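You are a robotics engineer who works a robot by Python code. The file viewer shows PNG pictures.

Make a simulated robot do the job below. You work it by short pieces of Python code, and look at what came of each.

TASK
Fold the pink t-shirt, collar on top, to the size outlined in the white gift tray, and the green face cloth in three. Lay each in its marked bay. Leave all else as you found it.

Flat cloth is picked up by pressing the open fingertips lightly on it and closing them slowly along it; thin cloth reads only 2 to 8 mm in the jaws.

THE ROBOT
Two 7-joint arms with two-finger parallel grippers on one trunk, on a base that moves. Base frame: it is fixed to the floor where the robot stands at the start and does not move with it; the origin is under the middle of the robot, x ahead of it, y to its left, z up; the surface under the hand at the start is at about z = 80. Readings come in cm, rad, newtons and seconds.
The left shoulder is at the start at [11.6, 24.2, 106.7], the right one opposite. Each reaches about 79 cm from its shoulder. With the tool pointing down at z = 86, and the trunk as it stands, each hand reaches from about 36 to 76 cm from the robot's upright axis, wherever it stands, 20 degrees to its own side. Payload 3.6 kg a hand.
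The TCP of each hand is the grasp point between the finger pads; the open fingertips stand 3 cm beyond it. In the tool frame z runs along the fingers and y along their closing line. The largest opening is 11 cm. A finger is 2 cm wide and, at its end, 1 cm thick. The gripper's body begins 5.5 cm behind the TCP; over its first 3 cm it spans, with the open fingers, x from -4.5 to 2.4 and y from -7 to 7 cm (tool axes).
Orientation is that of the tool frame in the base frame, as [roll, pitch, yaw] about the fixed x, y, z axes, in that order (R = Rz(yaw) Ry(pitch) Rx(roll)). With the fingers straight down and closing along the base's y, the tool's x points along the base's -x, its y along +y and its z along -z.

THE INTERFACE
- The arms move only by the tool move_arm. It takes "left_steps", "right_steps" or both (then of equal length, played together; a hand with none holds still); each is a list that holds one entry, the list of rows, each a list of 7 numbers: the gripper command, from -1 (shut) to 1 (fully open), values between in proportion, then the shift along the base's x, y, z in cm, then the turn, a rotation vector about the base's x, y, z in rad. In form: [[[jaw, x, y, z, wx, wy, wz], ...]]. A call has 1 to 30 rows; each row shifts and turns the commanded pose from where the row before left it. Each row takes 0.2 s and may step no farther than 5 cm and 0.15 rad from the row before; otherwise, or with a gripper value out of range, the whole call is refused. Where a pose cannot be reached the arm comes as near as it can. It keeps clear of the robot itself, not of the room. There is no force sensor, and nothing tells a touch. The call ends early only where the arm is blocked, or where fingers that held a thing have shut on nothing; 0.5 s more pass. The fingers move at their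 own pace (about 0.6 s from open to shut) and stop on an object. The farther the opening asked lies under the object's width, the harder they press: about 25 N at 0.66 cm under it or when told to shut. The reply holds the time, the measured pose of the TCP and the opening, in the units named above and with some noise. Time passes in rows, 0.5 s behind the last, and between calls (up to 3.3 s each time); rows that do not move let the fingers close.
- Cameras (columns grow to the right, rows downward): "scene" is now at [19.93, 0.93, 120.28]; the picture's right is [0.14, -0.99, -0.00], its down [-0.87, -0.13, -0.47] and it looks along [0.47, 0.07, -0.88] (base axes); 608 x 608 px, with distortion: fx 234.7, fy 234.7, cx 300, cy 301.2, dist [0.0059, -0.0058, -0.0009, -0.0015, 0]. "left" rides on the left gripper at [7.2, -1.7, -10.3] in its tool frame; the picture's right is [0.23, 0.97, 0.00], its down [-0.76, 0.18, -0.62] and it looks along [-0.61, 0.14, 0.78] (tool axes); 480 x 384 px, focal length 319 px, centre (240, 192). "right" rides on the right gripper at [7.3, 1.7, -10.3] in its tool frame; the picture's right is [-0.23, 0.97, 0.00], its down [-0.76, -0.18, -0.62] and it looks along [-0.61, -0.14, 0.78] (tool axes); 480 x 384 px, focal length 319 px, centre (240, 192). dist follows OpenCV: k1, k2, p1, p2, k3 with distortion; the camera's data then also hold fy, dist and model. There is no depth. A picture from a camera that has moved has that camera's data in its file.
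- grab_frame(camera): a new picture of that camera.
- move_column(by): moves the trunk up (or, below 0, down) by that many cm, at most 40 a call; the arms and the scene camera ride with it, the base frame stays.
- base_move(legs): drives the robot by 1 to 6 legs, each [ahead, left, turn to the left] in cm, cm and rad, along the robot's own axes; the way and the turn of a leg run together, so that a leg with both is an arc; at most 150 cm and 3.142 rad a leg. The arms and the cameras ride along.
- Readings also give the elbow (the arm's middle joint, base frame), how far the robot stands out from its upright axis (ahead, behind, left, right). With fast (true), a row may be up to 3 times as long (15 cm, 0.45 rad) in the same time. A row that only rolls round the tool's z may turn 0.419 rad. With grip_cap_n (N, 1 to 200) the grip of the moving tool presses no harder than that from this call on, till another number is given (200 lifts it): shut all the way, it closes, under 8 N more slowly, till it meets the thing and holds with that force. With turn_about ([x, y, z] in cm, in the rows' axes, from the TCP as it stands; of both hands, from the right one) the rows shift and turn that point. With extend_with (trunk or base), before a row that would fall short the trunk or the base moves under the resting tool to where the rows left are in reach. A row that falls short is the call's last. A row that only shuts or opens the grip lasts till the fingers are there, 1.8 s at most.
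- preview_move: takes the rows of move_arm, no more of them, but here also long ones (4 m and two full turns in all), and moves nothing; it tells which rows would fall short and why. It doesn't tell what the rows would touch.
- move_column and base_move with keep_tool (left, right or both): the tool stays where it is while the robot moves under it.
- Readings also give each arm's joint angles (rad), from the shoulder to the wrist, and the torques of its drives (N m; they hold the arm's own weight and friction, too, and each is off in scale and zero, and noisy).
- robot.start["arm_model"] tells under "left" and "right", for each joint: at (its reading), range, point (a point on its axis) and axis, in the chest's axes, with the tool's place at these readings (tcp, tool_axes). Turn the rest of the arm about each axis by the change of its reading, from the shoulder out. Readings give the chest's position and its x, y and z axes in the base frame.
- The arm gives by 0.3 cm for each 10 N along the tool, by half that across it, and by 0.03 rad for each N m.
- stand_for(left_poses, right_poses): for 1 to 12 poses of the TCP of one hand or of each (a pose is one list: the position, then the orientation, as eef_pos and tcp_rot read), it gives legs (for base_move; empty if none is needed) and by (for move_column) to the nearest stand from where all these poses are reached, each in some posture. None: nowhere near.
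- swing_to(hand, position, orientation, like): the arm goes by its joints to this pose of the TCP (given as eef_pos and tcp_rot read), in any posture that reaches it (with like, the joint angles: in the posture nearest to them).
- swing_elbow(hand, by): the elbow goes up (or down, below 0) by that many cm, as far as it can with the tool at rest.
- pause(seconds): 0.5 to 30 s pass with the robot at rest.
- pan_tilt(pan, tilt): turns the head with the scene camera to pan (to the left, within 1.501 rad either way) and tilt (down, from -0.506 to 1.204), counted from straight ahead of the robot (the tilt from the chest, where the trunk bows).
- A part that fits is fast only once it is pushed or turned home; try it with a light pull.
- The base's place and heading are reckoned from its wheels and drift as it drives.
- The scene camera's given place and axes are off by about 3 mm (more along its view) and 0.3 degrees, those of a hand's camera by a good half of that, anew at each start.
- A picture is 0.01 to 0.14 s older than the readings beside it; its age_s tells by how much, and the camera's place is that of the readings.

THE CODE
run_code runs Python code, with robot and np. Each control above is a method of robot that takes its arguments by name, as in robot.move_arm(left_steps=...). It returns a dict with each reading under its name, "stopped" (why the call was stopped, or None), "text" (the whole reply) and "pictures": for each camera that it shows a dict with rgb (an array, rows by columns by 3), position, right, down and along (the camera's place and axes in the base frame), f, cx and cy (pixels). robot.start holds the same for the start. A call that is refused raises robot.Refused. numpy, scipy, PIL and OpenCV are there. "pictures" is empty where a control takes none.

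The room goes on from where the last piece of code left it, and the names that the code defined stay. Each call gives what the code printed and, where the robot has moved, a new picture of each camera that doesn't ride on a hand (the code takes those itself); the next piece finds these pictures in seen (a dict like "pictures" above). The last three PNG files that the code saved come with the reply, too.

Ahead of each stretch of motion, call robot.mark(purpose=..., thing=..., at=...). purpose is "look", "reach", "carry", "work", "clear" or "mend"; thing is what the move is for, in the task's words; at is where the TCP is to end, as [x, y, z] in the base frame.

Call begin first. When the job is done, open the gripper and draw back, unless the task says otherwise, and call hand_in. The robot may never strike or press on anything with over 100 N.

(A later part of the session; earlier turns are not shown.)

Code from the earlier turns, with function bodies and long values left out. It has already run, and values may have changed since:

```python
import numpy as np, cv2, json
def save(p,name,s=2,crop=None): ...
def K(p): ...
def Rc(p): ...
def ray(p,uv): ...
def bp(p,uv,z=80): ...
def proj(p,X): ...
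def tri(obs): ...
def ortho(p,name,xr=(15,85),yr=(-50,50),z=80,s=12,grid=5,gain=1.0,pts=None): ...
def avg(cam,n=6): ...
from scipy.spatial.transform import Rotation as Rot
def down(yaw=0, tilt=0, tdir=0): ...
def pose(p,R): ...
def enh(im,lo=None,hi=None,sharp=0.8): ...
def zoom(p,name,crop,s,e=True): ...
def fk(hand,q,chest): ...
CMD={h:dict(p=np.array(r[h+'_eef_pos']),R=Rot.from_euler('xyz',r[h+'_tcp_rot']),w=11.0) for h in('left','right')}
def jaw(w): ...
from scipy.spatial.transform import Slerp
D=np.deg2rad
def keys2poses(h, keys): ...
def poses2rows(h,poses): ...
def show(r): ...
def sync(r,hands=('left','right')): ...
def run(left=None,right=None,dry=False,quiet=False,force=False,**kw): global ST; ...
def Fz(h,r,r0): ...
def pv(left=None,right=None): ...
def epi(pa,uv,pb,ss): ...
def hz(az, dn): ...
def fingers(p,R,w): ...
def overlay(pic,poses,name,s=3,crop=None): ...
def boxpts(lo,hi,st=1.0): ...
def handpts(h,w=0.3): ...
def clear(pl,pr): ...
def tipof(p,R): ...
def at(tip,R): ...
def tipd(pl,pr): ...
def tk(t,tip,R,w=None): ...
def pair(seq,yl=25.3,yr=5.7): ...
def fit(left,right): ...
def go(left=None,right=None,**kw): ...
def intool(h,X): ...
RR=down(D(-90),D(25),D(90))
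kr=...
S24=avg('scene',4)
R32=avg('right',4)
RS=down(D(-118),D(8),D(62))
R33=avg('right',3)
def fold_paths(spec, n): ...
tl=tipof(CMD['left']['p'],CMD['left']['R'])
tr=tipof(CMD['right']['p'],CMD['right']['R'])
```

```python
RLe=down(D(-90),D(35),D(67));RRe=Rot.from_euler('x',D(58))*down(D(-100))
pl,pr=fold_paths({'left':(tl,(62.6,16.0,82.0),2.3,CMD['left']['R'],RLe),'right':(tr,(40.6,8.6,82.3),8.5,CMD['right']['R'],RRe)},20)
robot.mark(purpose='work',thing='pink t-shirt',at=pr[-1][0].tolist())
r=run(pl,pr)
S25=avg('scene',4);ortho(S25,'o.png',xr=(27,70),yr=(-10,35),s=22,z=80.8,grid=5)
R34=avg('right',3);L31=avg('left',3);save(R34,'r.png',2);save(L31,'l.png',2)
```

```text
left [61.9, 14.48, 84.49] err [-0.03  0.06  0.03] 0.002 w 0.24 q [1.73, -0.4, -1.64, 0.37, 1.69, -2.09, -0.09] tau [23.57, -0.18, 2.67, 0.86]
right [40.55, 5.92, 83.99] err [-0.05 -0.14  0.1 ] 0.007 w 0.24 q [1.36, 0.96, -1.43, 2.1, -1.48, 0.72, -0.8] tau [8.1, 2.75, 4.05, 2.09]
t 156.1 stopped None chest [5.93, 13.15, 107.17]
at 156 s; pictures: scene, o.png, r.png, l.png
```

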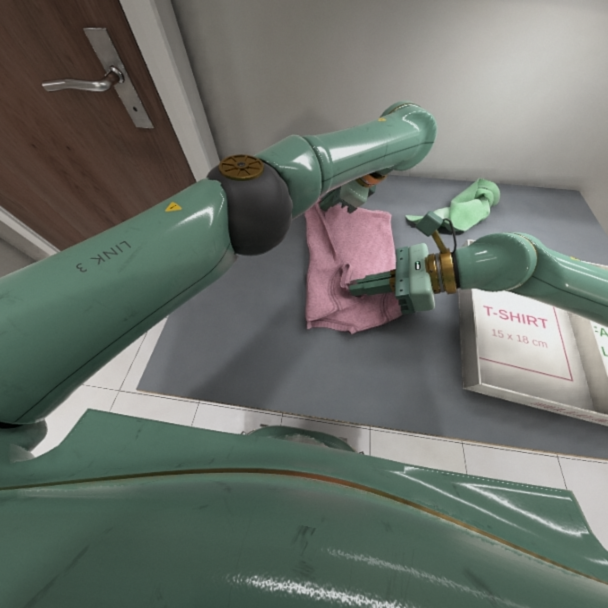

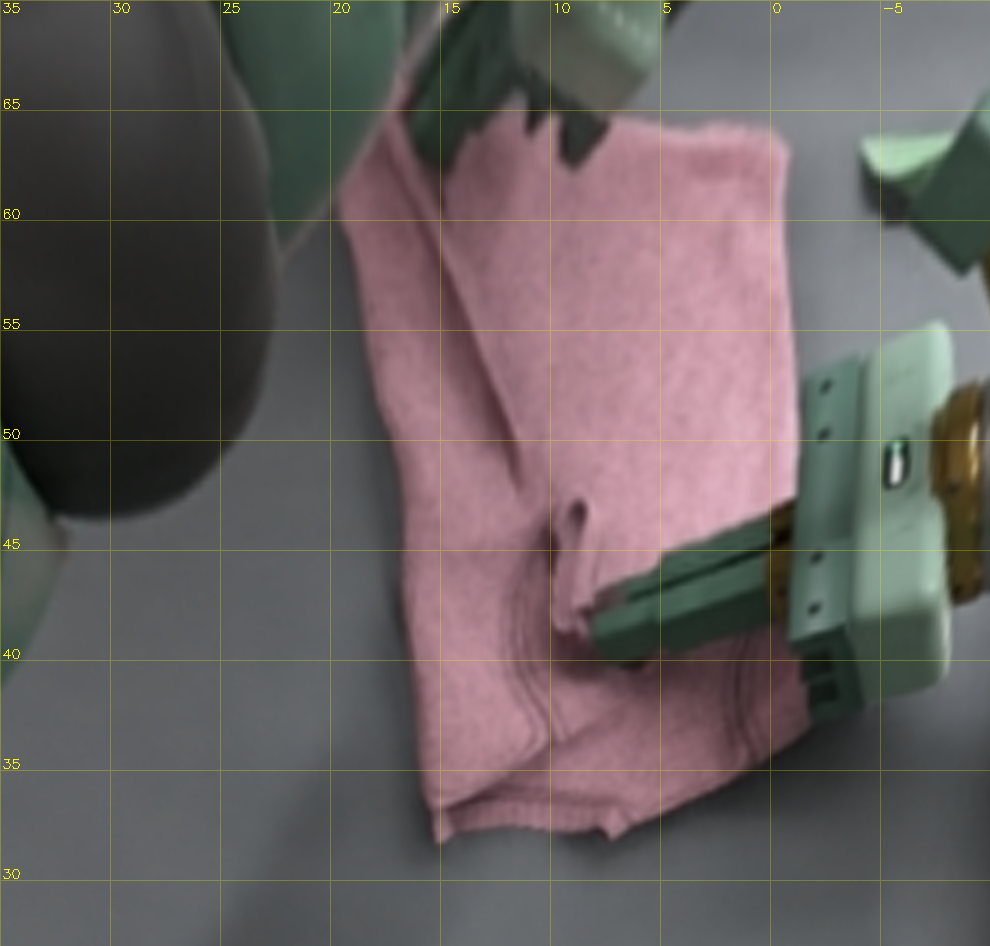

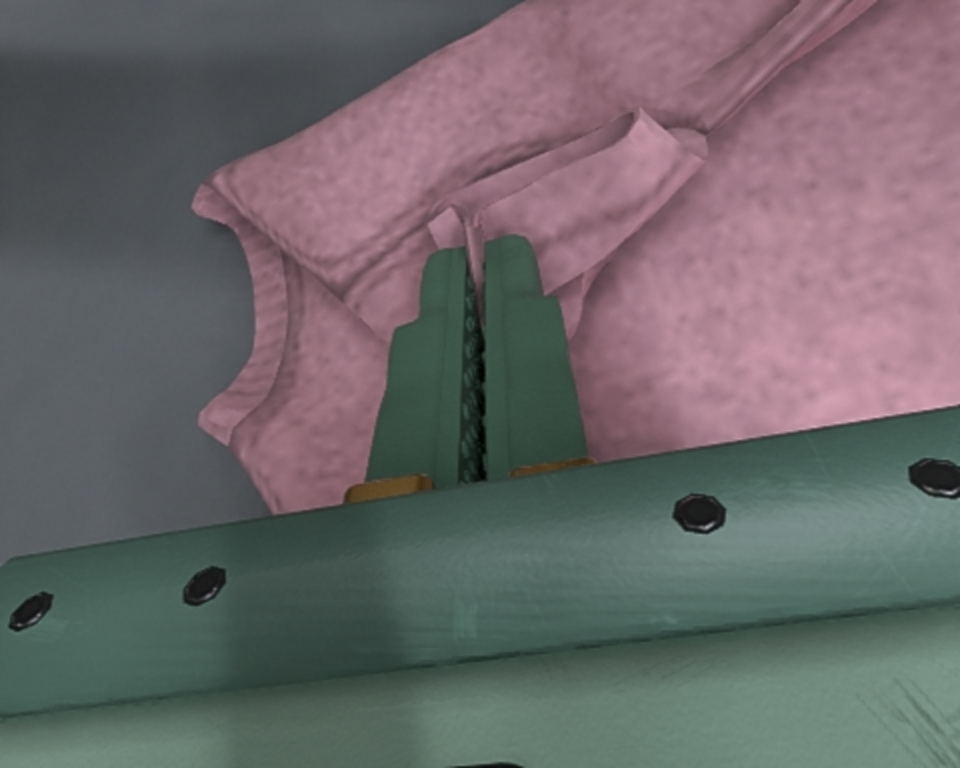

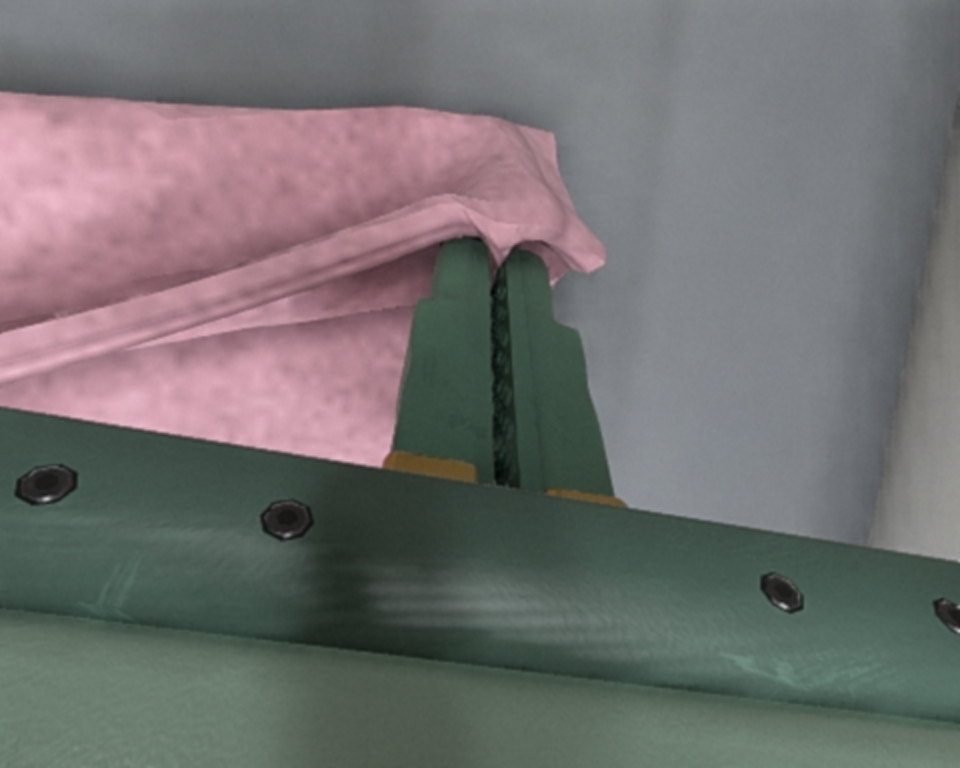

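```python
robot.mark(purpose='mend',thing='pink t-shirt',at=[40.6,13,86])
Rx=lambda t,yaw=-100: Rot.from_euler('x',D(t))*down(D(yaw))
r=go(None,[tk(5,(40.6,14,87.5),Rx(52)),tk(11,(40.8,23.5,87),Rx(45)),tk(17,(40.6,16.5,86),Rx(65))])
S26=avg('scene',4);ortho(S26,'o.png',xr=(27,70),yr=(-10,35),s=22,z=80.8,grid=5)
R35=avg('right',3);save(R35,'r.png',2)
```

```text
PREVIEW right hand would fall short: row 7, 8, 9, 10, 11 (row 7: the arm would meet the other arm; short by 1.0 cm and 0.017 rad; another posture of the arm reaches the last pose; with extend_with the robot looks for a place from which the rows are in reach)
Traceback (most recent call last):
  File "code74", line 4, in <module>
    r=go(None,[tk(5,(40.6,14,87.5),Rx(52)),tk(11,(40.8,23.5,87),Rx(45)),tk(17,(40.6,16.5,86),Rx(65))])
  File "code44", line 12, in go
    return run(*fit(left,right),**kw)
  File "code7", line 50, in run
    if not force: raise Exception('not in reach')
                  ^^^^^^^^^^^^^^^^^^^^^^^^^^^^^^^
Exception: not in reach
at 156 s; pictures: scene
```

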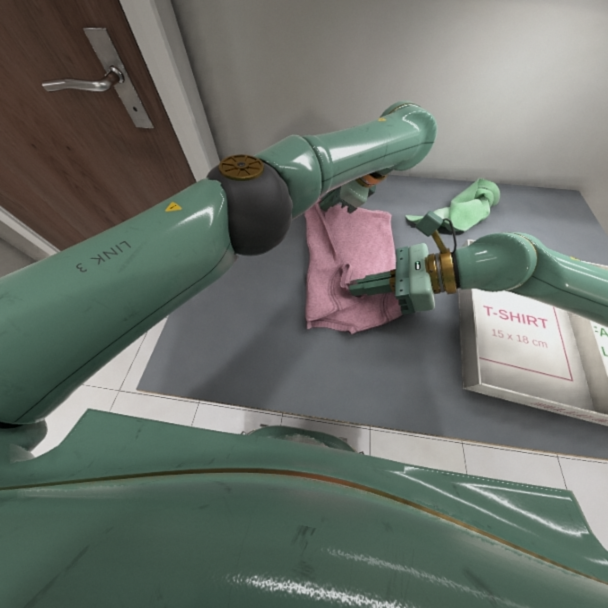

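```python
kl=[tk(5,(62.5,17.5,83),down(D(-90),D(20),D(60))),tk(11,(62.5,19.5,83.3),down(D(-90),D(8),D(0))),tk(17,(62.5,17.5,83),down(D(-90),D(20),D(55)))]
kr=[tk(5,(40.6,14,87.5),Rx(52)),tk(11,(40.8,23.5,87),Rx(45)),tk(17,(40.6,16.5,86),Rx(65))]
r=go(kl,kr)
S26=avg('scene',4);ortho(S26,'o.png',xr=(27,70),yr=(-10,35),s=22,z=80.8,grid=5)
R35=avg('right',3);save(R35,'r.png',2)
```

```text
left [61.92, 16.68, 85.93] err [0.01 0.02 0.11] 0.006 w 0.24 q [1.76, -0.06, -1.52, 0.87, 1.84, -2.06, 0.04] tau [24.69, 0.51, 5.01, 1.27]
right [40.6, 13.69, 87.33] err [ 0.   -0.09  0.06] 0.006 w 0.24 q [1.37, 0.76, -1.4, 2.08, -1.59, 0.62, -0.56] tau [8.67, 1.96, 5.01, 1.84]
t 160.1 stopped None chest [5.93, 13.17, 107.17]
at 161 s; pictures: scene, o.png, r.png
```

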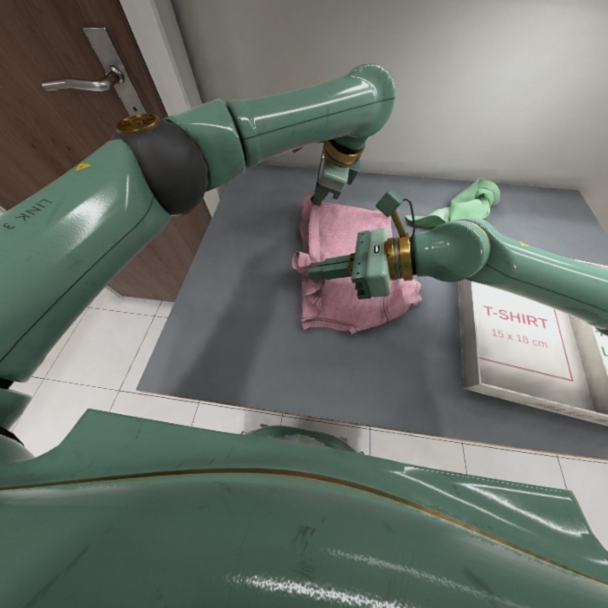

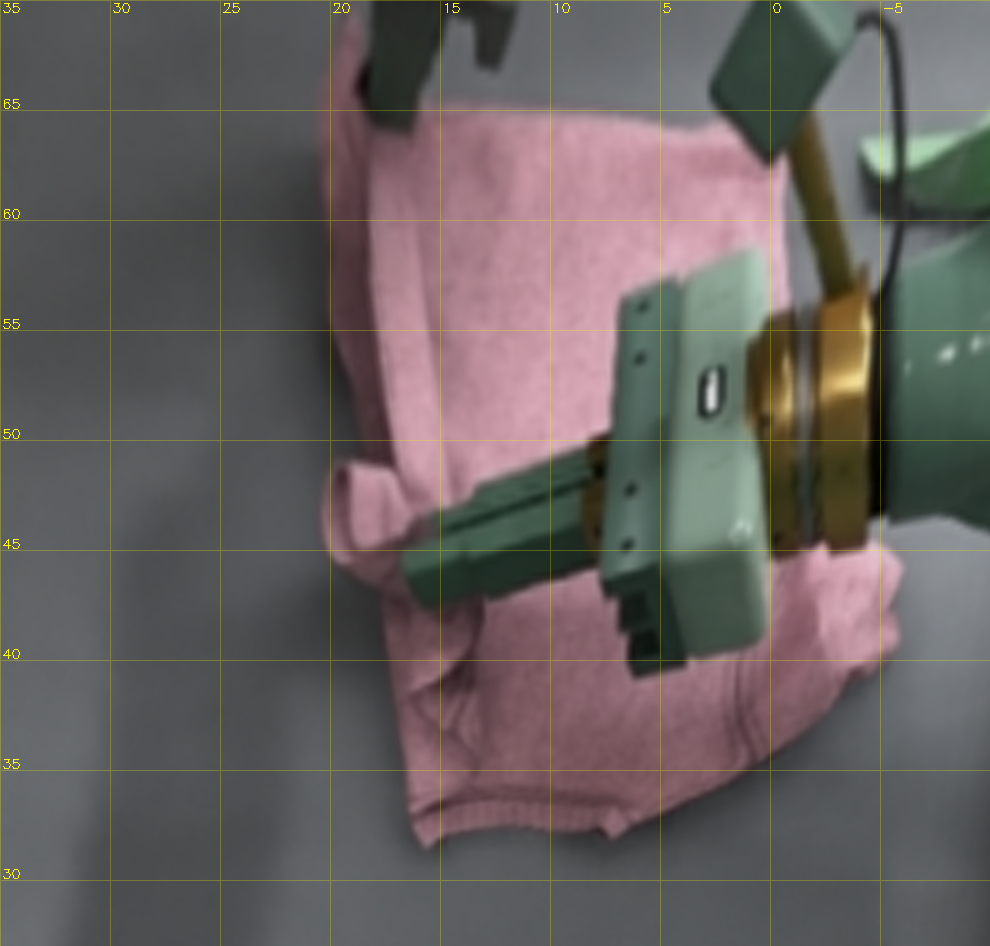

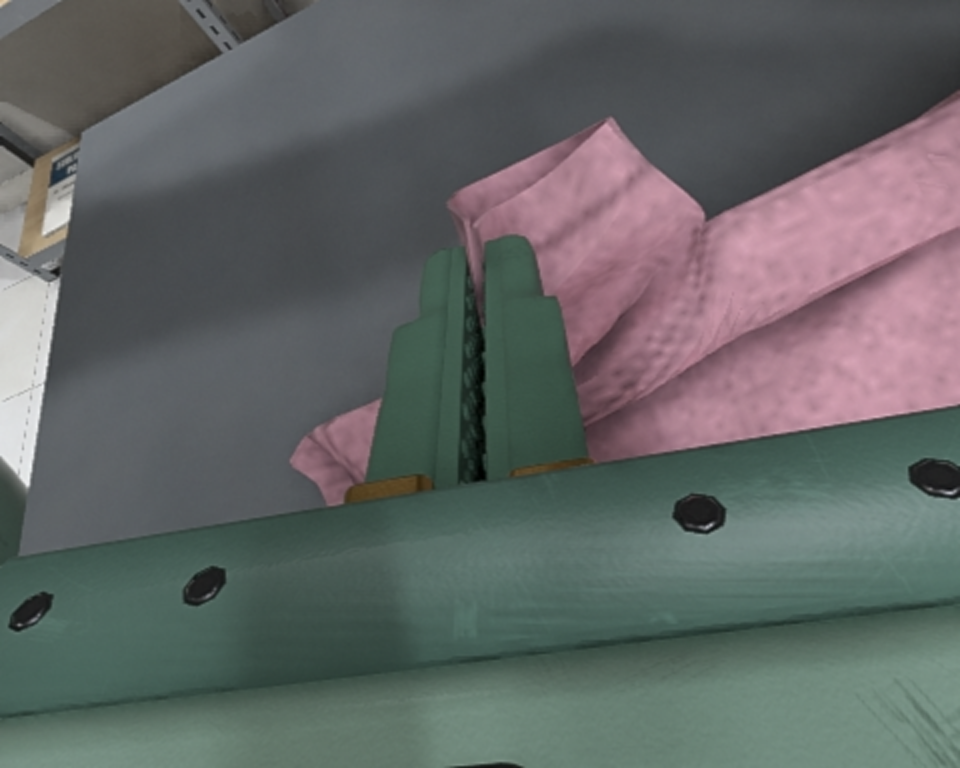

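```python
kl=[tk(10,(62.5,21.0,82.3),down(D(-90),D(15),D(-80)))]
kr=[tk(6,(40.6,24,85.5),Rx(40,-110)),tk(12,(40.6,29.6,82.5),down(D(-122),D(12),D(50)))]
r=go(kl,kr)
S27=avg('scene',4);ortho(S27,'o.png',xr=(27,70),yr=(-10,35),s=22,z=80.5,grid=5)
```

```text
left [62.37, 21.83, 85.27] err [0.   0.07 0.07] 0.004 w 0.24 q [1.62, 0.28, -1.22, 1.06, 1.97, -1.81, -0.28] tau [25.33, -0.18, 5.48, 2.33]
right [40.1, 29.03, 85.59] err [-0.1  -0.09  0.16] 0.006 w 0.24 q [1.96, -0.18, -1.76, 1.52, -2.03, 1.46, 0.3] tau [9.66, 1.83, 5.0, -0.48]
t 163.6 stopped None chest [5.94, 13.17, 107.15]
at 164 s; pictures: scene, o.png
```

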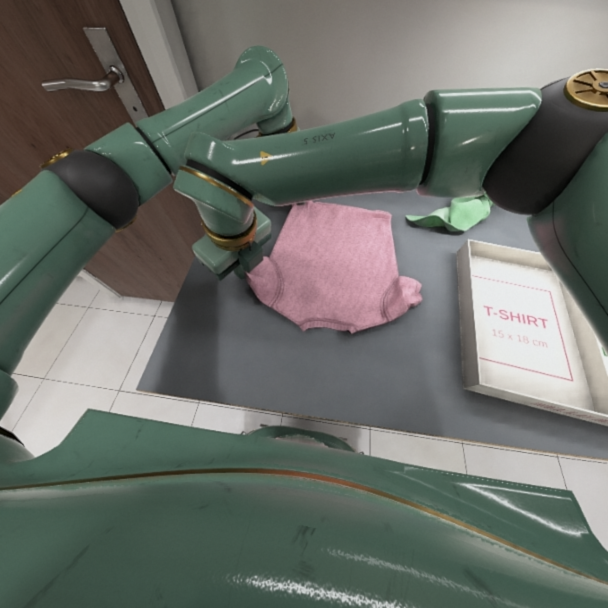

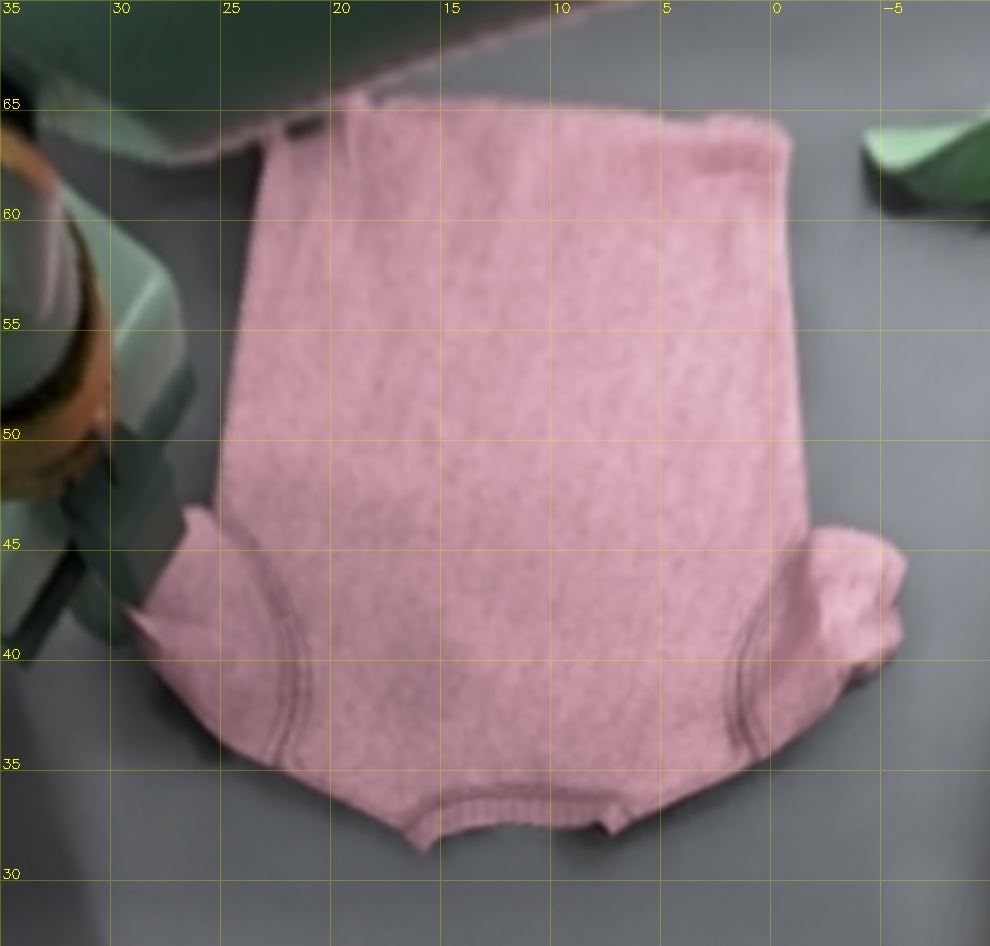

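```python
robot.mark(purpose='work',thing='pink t-shirt',at=[40.6,10,85])
kl=[tk(8,(62.5,19,83.2),down(D(-90),D(5),D(0))),tk(15,(62.5,17,82.7),down(D(-90),D(20),D(70)))]
kr=[tk(8,(40.4,21,87.3),down(D(-175),D(22),D(20))),tk(15,(40.4,14,85.2),down(D(-222),D(25),D(75)))]
pl,pr=fit(kl,kr);print(clear(pl,pr))
r=run(pl,pr)
S28=avg('scene',4);ortho(S28,'o.png',xr=(27,70),yr=(-10,35),s=22,z=80.8,grid=5)
R36=avg('right',3);save(R36,'r.png',2)
```

```text
[8.6 8.8 8.1 7.7 7.7 8.  8.4 8.9 9.5 9.1 8.5 7.8 7.4 7.3 7.8 8.4 8.7]
left [62.16, 16.12, 85.6] err [0.01 0.08 0.08] 0.004 w 0.24 q [1.76, -0.18, -1.49, 0.63, 1.86, -2.11, -0.06] tau [26.04, 0.28, 3.83, 1.57]
right [40.05, 12.7, 88.07] err [-0.02 -0.08  0.15] 0.003 w 0.24 q [1.66, 0.51, -1.42, 2.13, -2.26, 1.54, 1.9] tau [9.14, 0.03, 4.83, 0.96]
t 167.4 stopped None chest [5.94, 13.16, 107.17]
at 168 s; pictures: scene, o.png, r.png
```

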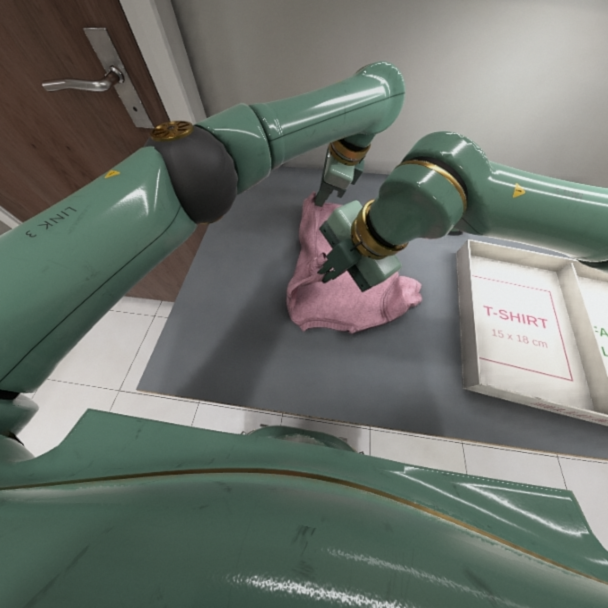

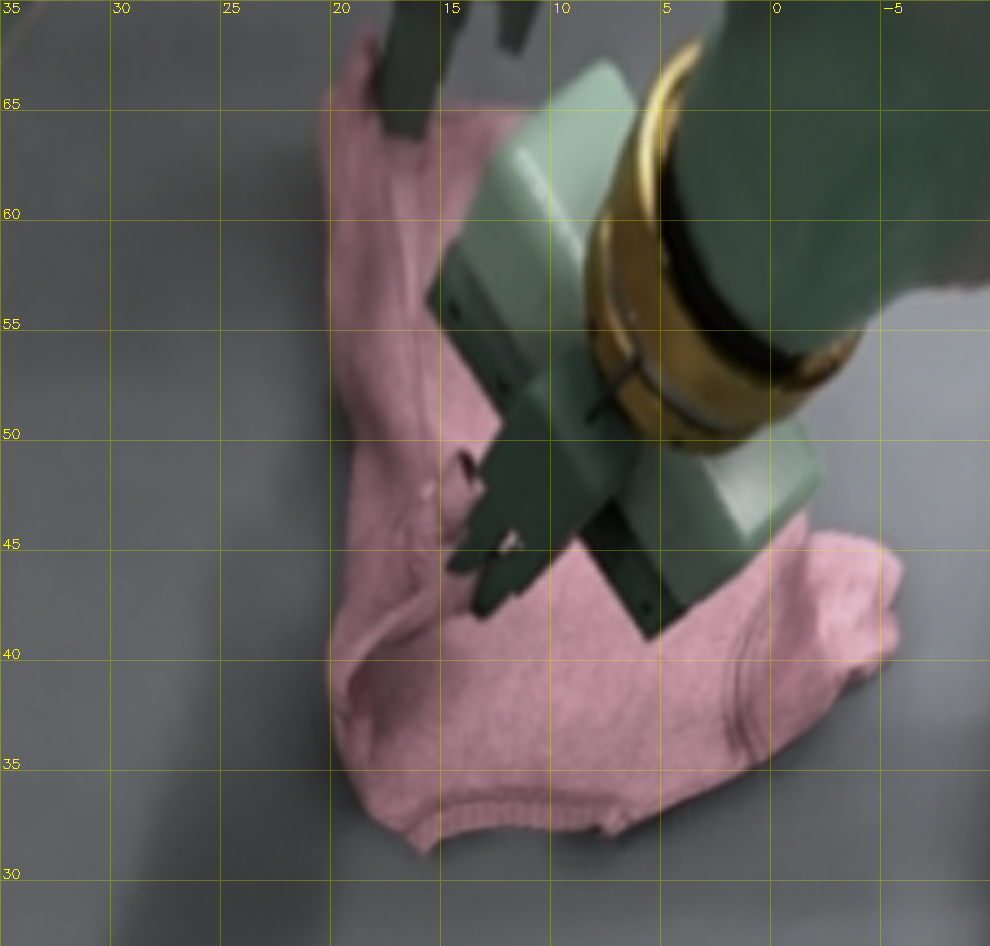

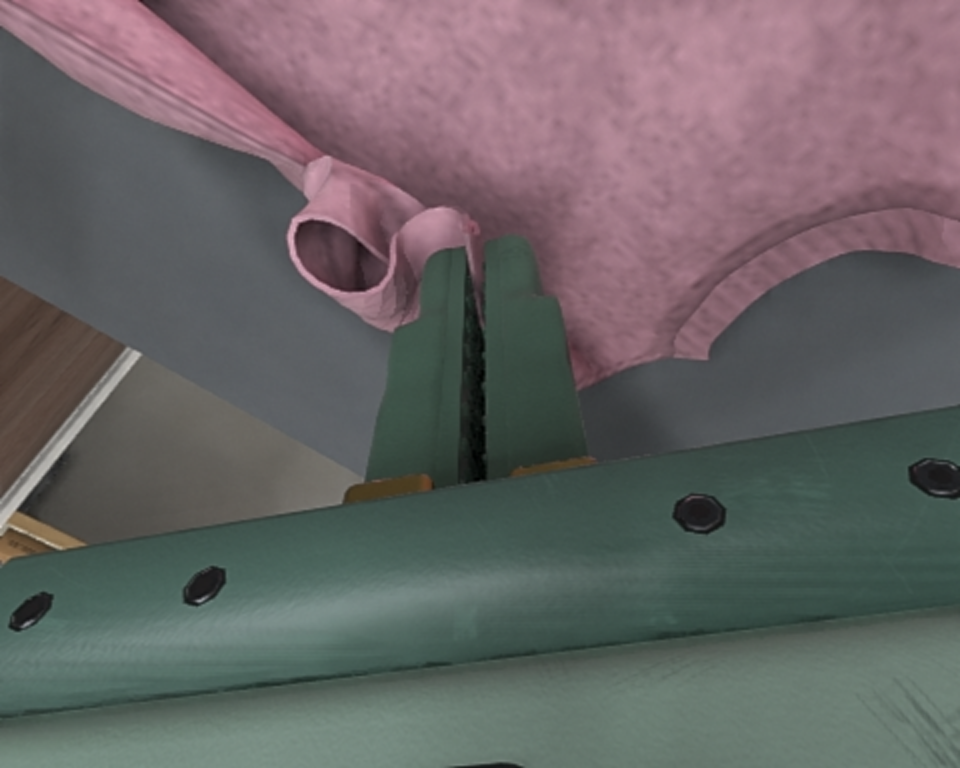

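```python
kl=[tk(7,(62.7,15.2,81.9),down(D(-90),D(33),D(68)))]
kr=[tk(7,(39.4,9.8,82.0),down(D(-235),D(15),D(60)))]
pl,pr=fit(kl,kr);print(clear(pl,pr))
r=run(pl,pr)
S29=avg('scene',4);ortho(S29,'o.png',xr=(27,70),yr=(-10,35),s=22,z=80.8,grid=5)
R37=avg('right',3);L32=avg('left',3);save(R37,'r.png',2);save(L32,'l.png',2)
```

```text
[8.6 8.5 8.4 8.4 8.3 8.3 8.2]
PREVIEW left hand would fall short: row 6 (row 6: joint 2 at its end (1 is at the shoulder); short by 0.3 cm and 0.017 rad; the last pose is in reach with the trunk moved by -15.0 cm; with extend_with the robot looks for a place from which the rows are in reach)
Traceback (most recent call last):
  File "code78", line 5, in <module>
    r=run(pl,pr)
  File "code7", line 50, in run
    if not force: raise Exception('not in reach')
                  ^^^^^^^^^^^^^^^^^^^^^^^^^^^^^^^
Exception: not in reach
at 168 s; pictures: scene
```

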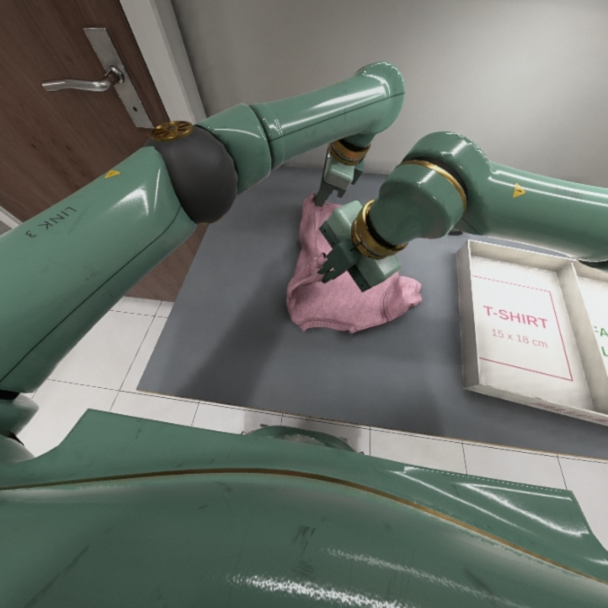

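```python
kl=[tk(7,(62.6,15.2,81.9),down(D(-90),D(33),D(57)))]
pl,pr=fit(kl,kr);print(clear(pl,pr))
r=run(pl,pr)
S29=avg('scene',4);ortho(S29,'o.png',xr=(27,70),yr=(-10,35),s=22,z=80.8,grid=5)
R37=avg('right',3);L32=avg('left',3);save(R37,'r.png',2);save(L32,'l.png',2)
```

```text
[8.5 8.3 8.1 7.9 7.7 7.6 7.5]
left [61.68, 13.83, 84.51] err [-0.03  0.    0.09] 0.004 w 0.24 q [1.74, -0.25, -1.62, 0.71, 1.7, -2.09, 0.1] tau [23.7, -0.23, 4.08, 0.3]
right [38.96, 9.09, 84.98] err [-0.05 -0.04  0.08] 0.003 w 0.24 q [1.67, 0.52, -1.51, 2.18, -2.37, 1.7, 2.1] tau [8.77, 0.01, 4.32, 1.05]
t 169.4 stopped None chest [5.93, 13.15, 107.17]
at 169 s; pictures: scene, o.png, r.png, l.png
```

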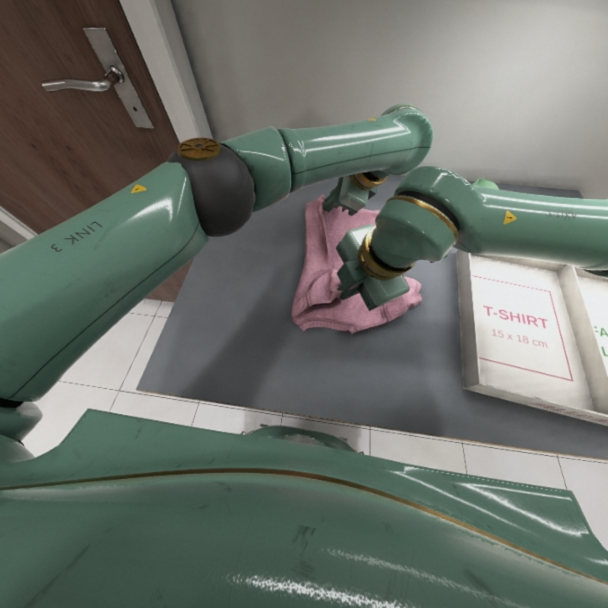

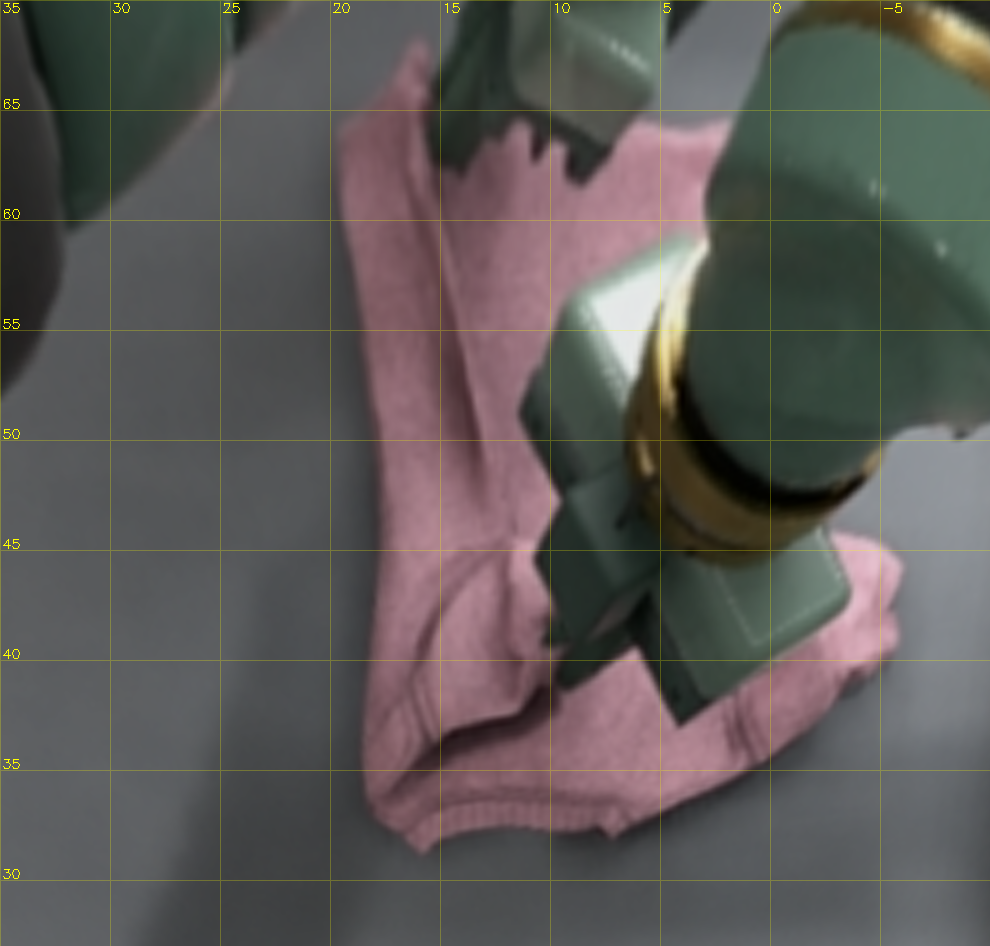

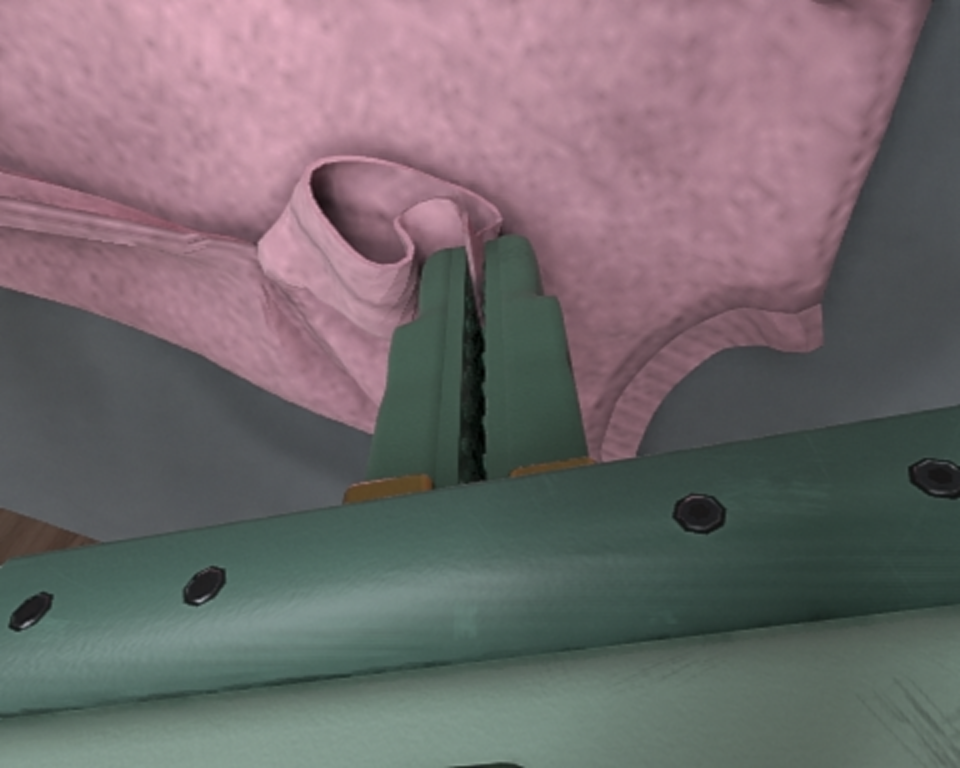

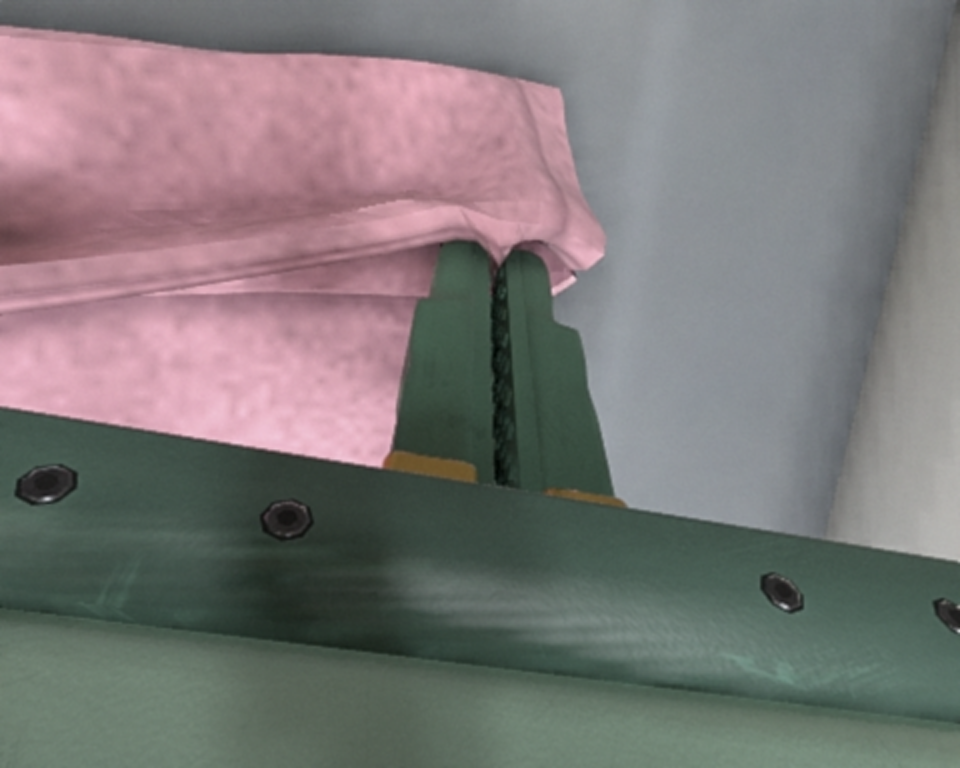

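```python
RRe=CMD['right']['R'];RLe=CMD['left']['R']
kr=[tk(4,(40.6,7.6,81.7),RRe,0.0),tk(6,(40.6,7.4,81.8),RRe,2.4),tk(9,(40.8,5.5,84.5),RRe,3.0),tk(20,(44,-6,92),down(D(-160),D(15),D(90)),3.0)]
kl=[tk(4,(62.6,14.9,81.8),RLe,0.0),tk(6,(62.6,14.7,81.8),RLe,2.4),tk(9,(62.0,13.6,83.5),down(D(-90),D(30),D(45)),2.6),tk(13,(61.5,15,87),down(D(-90),D(18),D(20)),2.6),tk(20,(61,22,88),down(D(-90),D(10),D(-40)),2.0)]
robot.mark(purpose='clear',thing='pink t-shirt',at=[44,-6,95])
pl,pr=fit(kl,kr);print(clear(pl,pr).min())
r=run(pl,pr)
S30=avg('scene',4);ortho(S30,'o.png',xr=(27,70),yr=(-10,35),s=22,z=80.8,grid=5)
R38=avg('right',3);L33=avg('left',3);save(R38,'r.png',2);save(L33,'l.png',2)
```

```text
4.7
left [60.64, 22.3, 90.99] err [ 0.04 -0.03  0.04] 0.003 w 2.08 q [1.76, 0.33, -1.32, 1.26, 2.01, -1.93, -0.05] tau [23.88, 0.45, 6.03, 1.29]
right [44.0, -6.83, 94.97] err [ 0.   -0.05  0.07] 0.004 w 3.04 q [1.96, 0.98, -1.5, 2.03, -1.86, 1.77, 0.16] tau [9.15, -1.77, 4.9, -0.47]
t 173.7 stopped None chest [5.88, 13.16, 107.25]
at 174 s; pictures: scene, o.png, r.png, l.png
```

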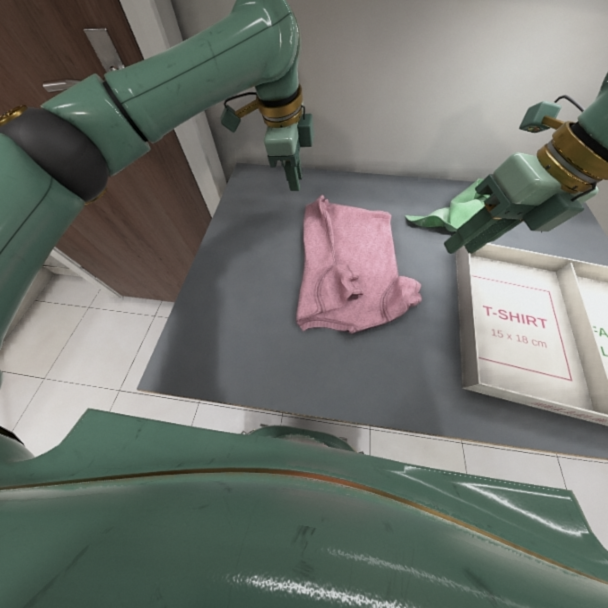

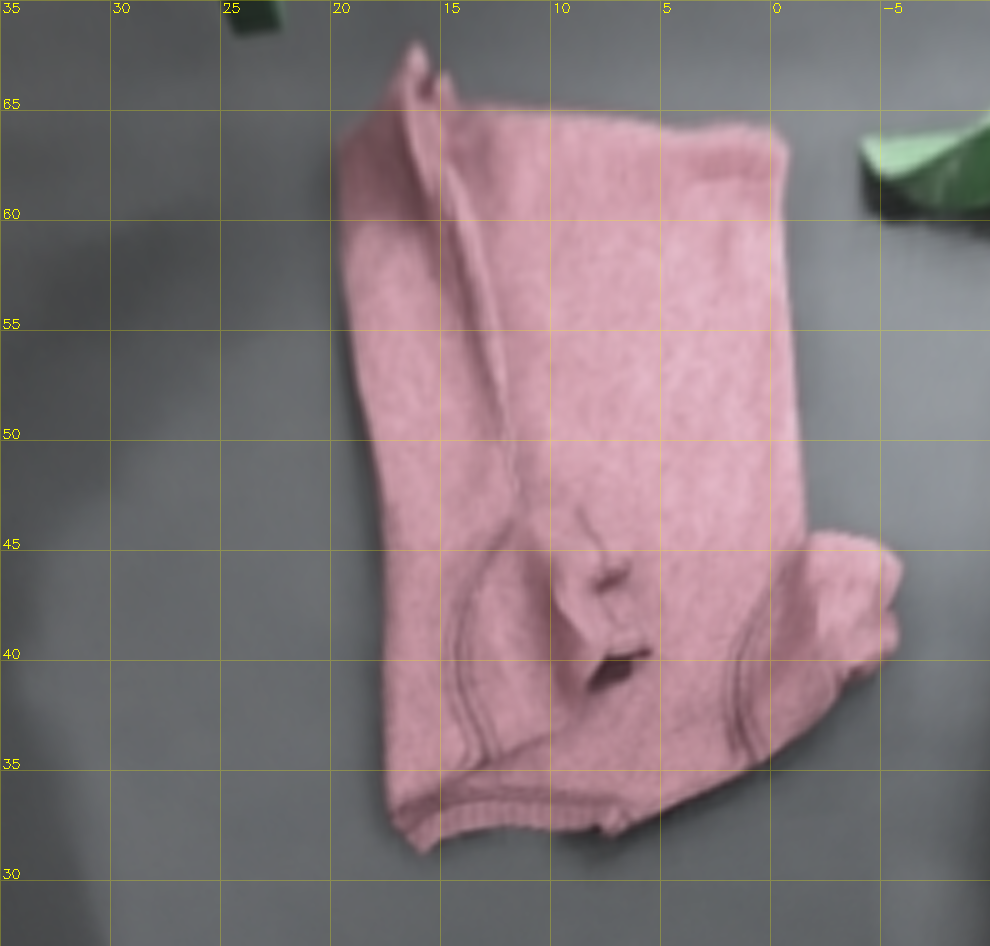

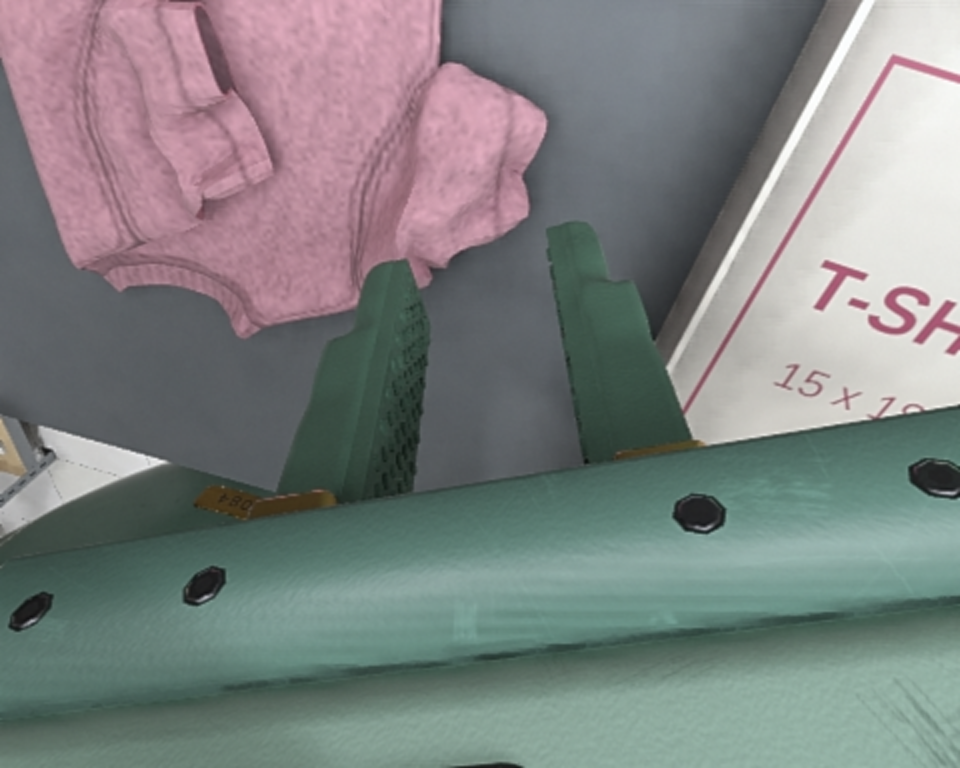

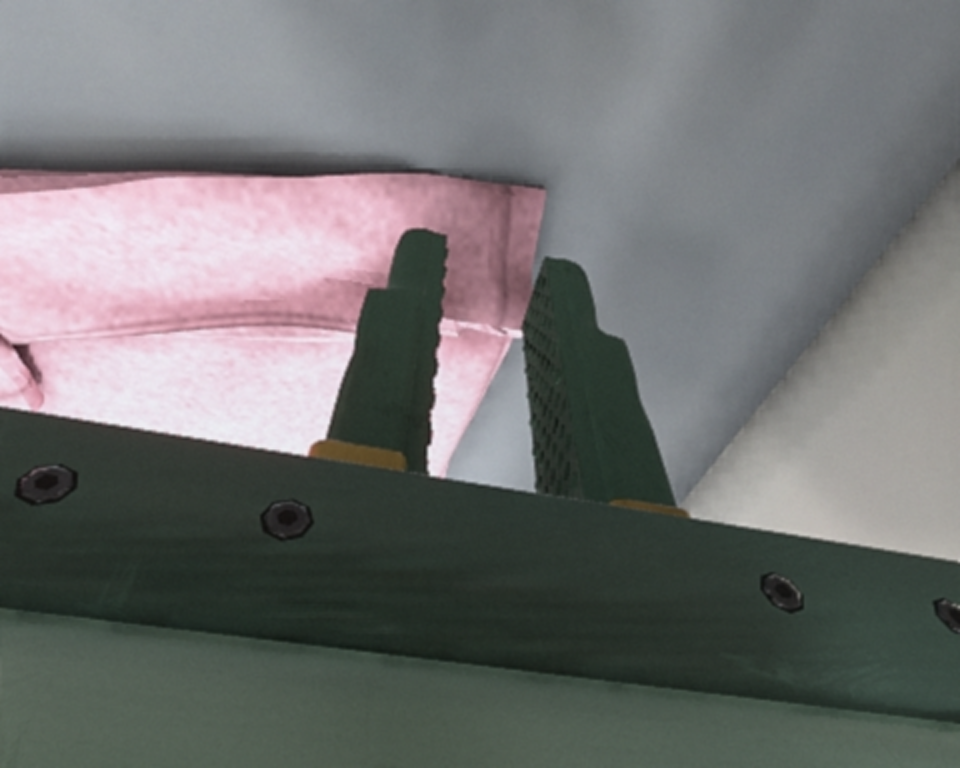

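```python
zoom(R38,'r.png',(170,15,290,155),7);zoom(S30,'s.png',(375,265,435,325),12)
print('top corner',tri([(R38,(264,107)),(S30,(422,298))]))
print('lower corner',tri([(R38,(272,60)),(S30,(421,285))]))
print('hem corner',tri([(L33,(264,167)),(S30,(322,195))]))
ortho(R38,'o2.png',xr=(33,49),yr=(-10,6),s=45,z=81.3,grid=1)
```

```text
top corner (array([41.05581905, -5.74594927, 80.99158225]), [0.17, 0.17])
lower corner (array([44.45747247, -5.85658383, 80.57808945]), [0.4, 0.4])
hem corner (array([64.9548405 , 15.99348646, 82.90169229]), [0.07, 0.07])
at 174 s; pictures: r.png, s.png, o2.png
```

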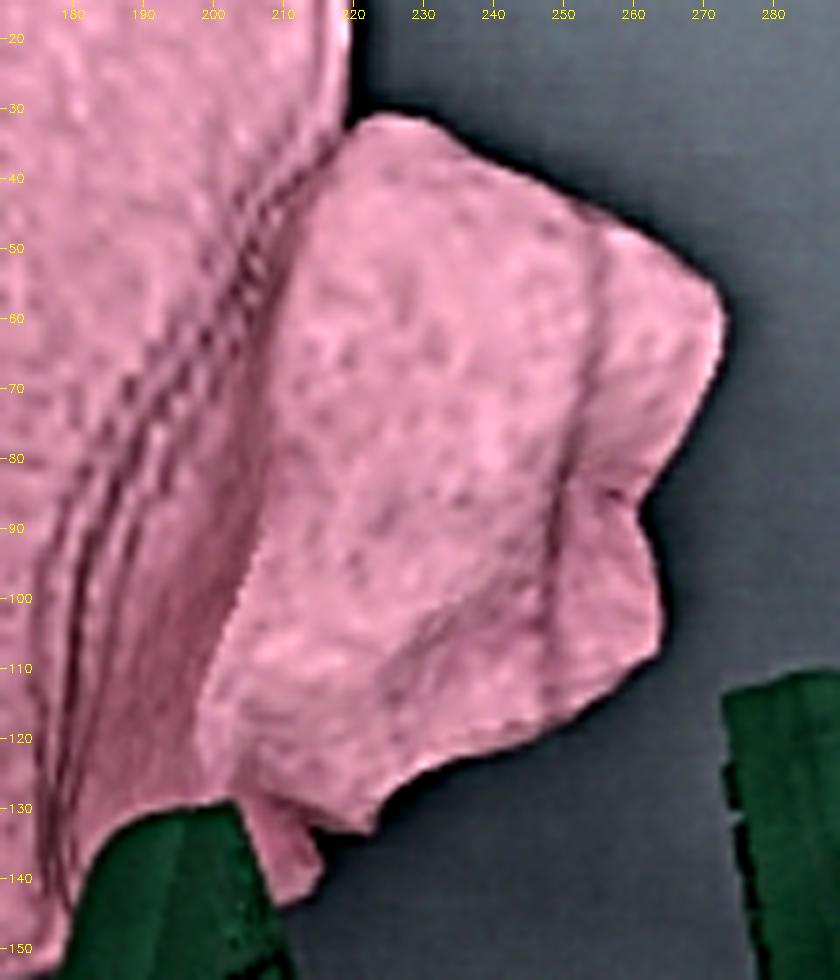

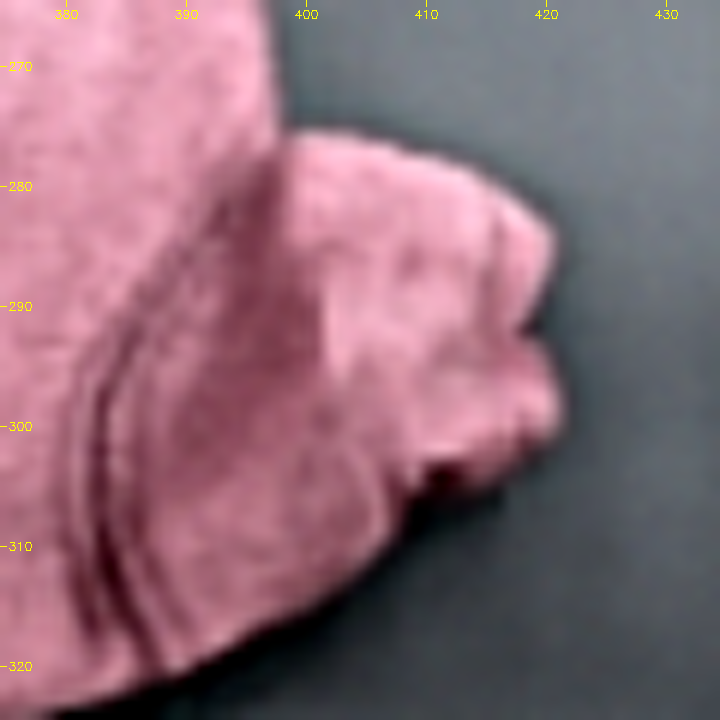

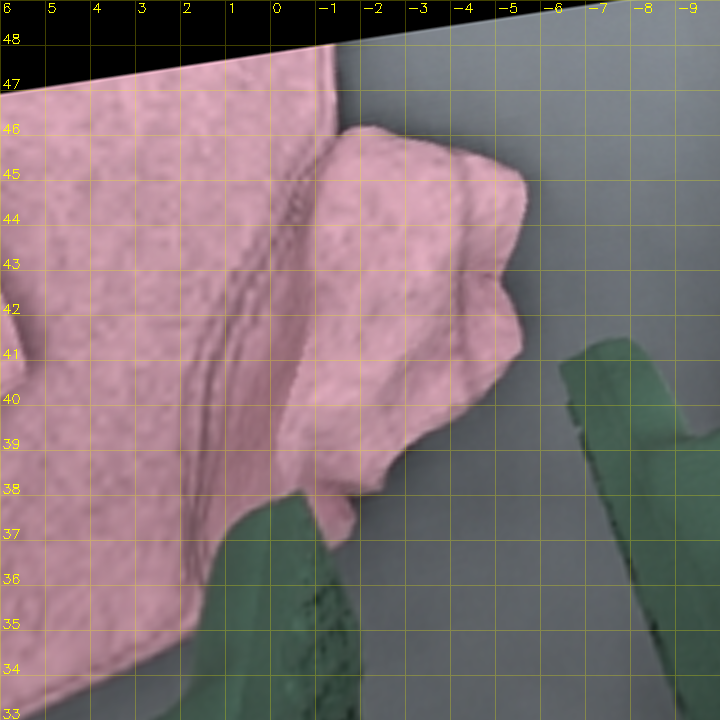

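```python
robot.mark(purpose='work',thing='pink t-shirt',at=[62.5,13,84])
Rs=down(D(-90),D(20),D(10));RS=down(D(-227))
kl=[tk(5,(63.2,19.3,82.2),Rs,0.6),tk(8,(63.2,16.8,81.5),Rs,0.6),tk(13,(63.2,12.8,81.0),Rs,0.6),tk(16,(62.5,13,84.5),Rs,0.6),tk(25,(57,27,92),down(D(-90),D(10),D(-30)),2.0)]
kr=[tk(12,(41.2,-4.2,85),RS,3.3),tk(17,(41.15,-4.0,81.0),RS,3.3),tk(19,(41.15,-4.0,80.15),RS,3.3)]
pl,pr=fit(kl,kr);print(clear(pl,pr).min())
r=run(pl,pr)
S31=avg('scene',4);ortho(S31,'o.png',xr=(27,70),yr=(-10,35),s=22,z=80.8,grid=5)
R39=avg('right',3);save(R39,'r.png',2)
```

```text
9.1
left [56.51, 27.22, 95.04] err [-0.04 -0.04  0.09] 0.005 w 1.96 q [1.83, 0.54, -1.33, 1.54, 2.15, -2.03, 0.1] tau [23.18, -0.11, 6.49, 1.2]
right [41.09, -4.02, 83.41] err [-0.06 -0.02  0.26] 0.006 w 3.32 q [1.75, 0.8, -1.61, 2.13, -2.26, 1.82, 1.58] tau [8.34, -0.54, 3.73, 0.32]
t 179.0 stopped None chest [5.88, 13.17, 107.21]
at 179 s; pictures: scene, o.png, r.png
```

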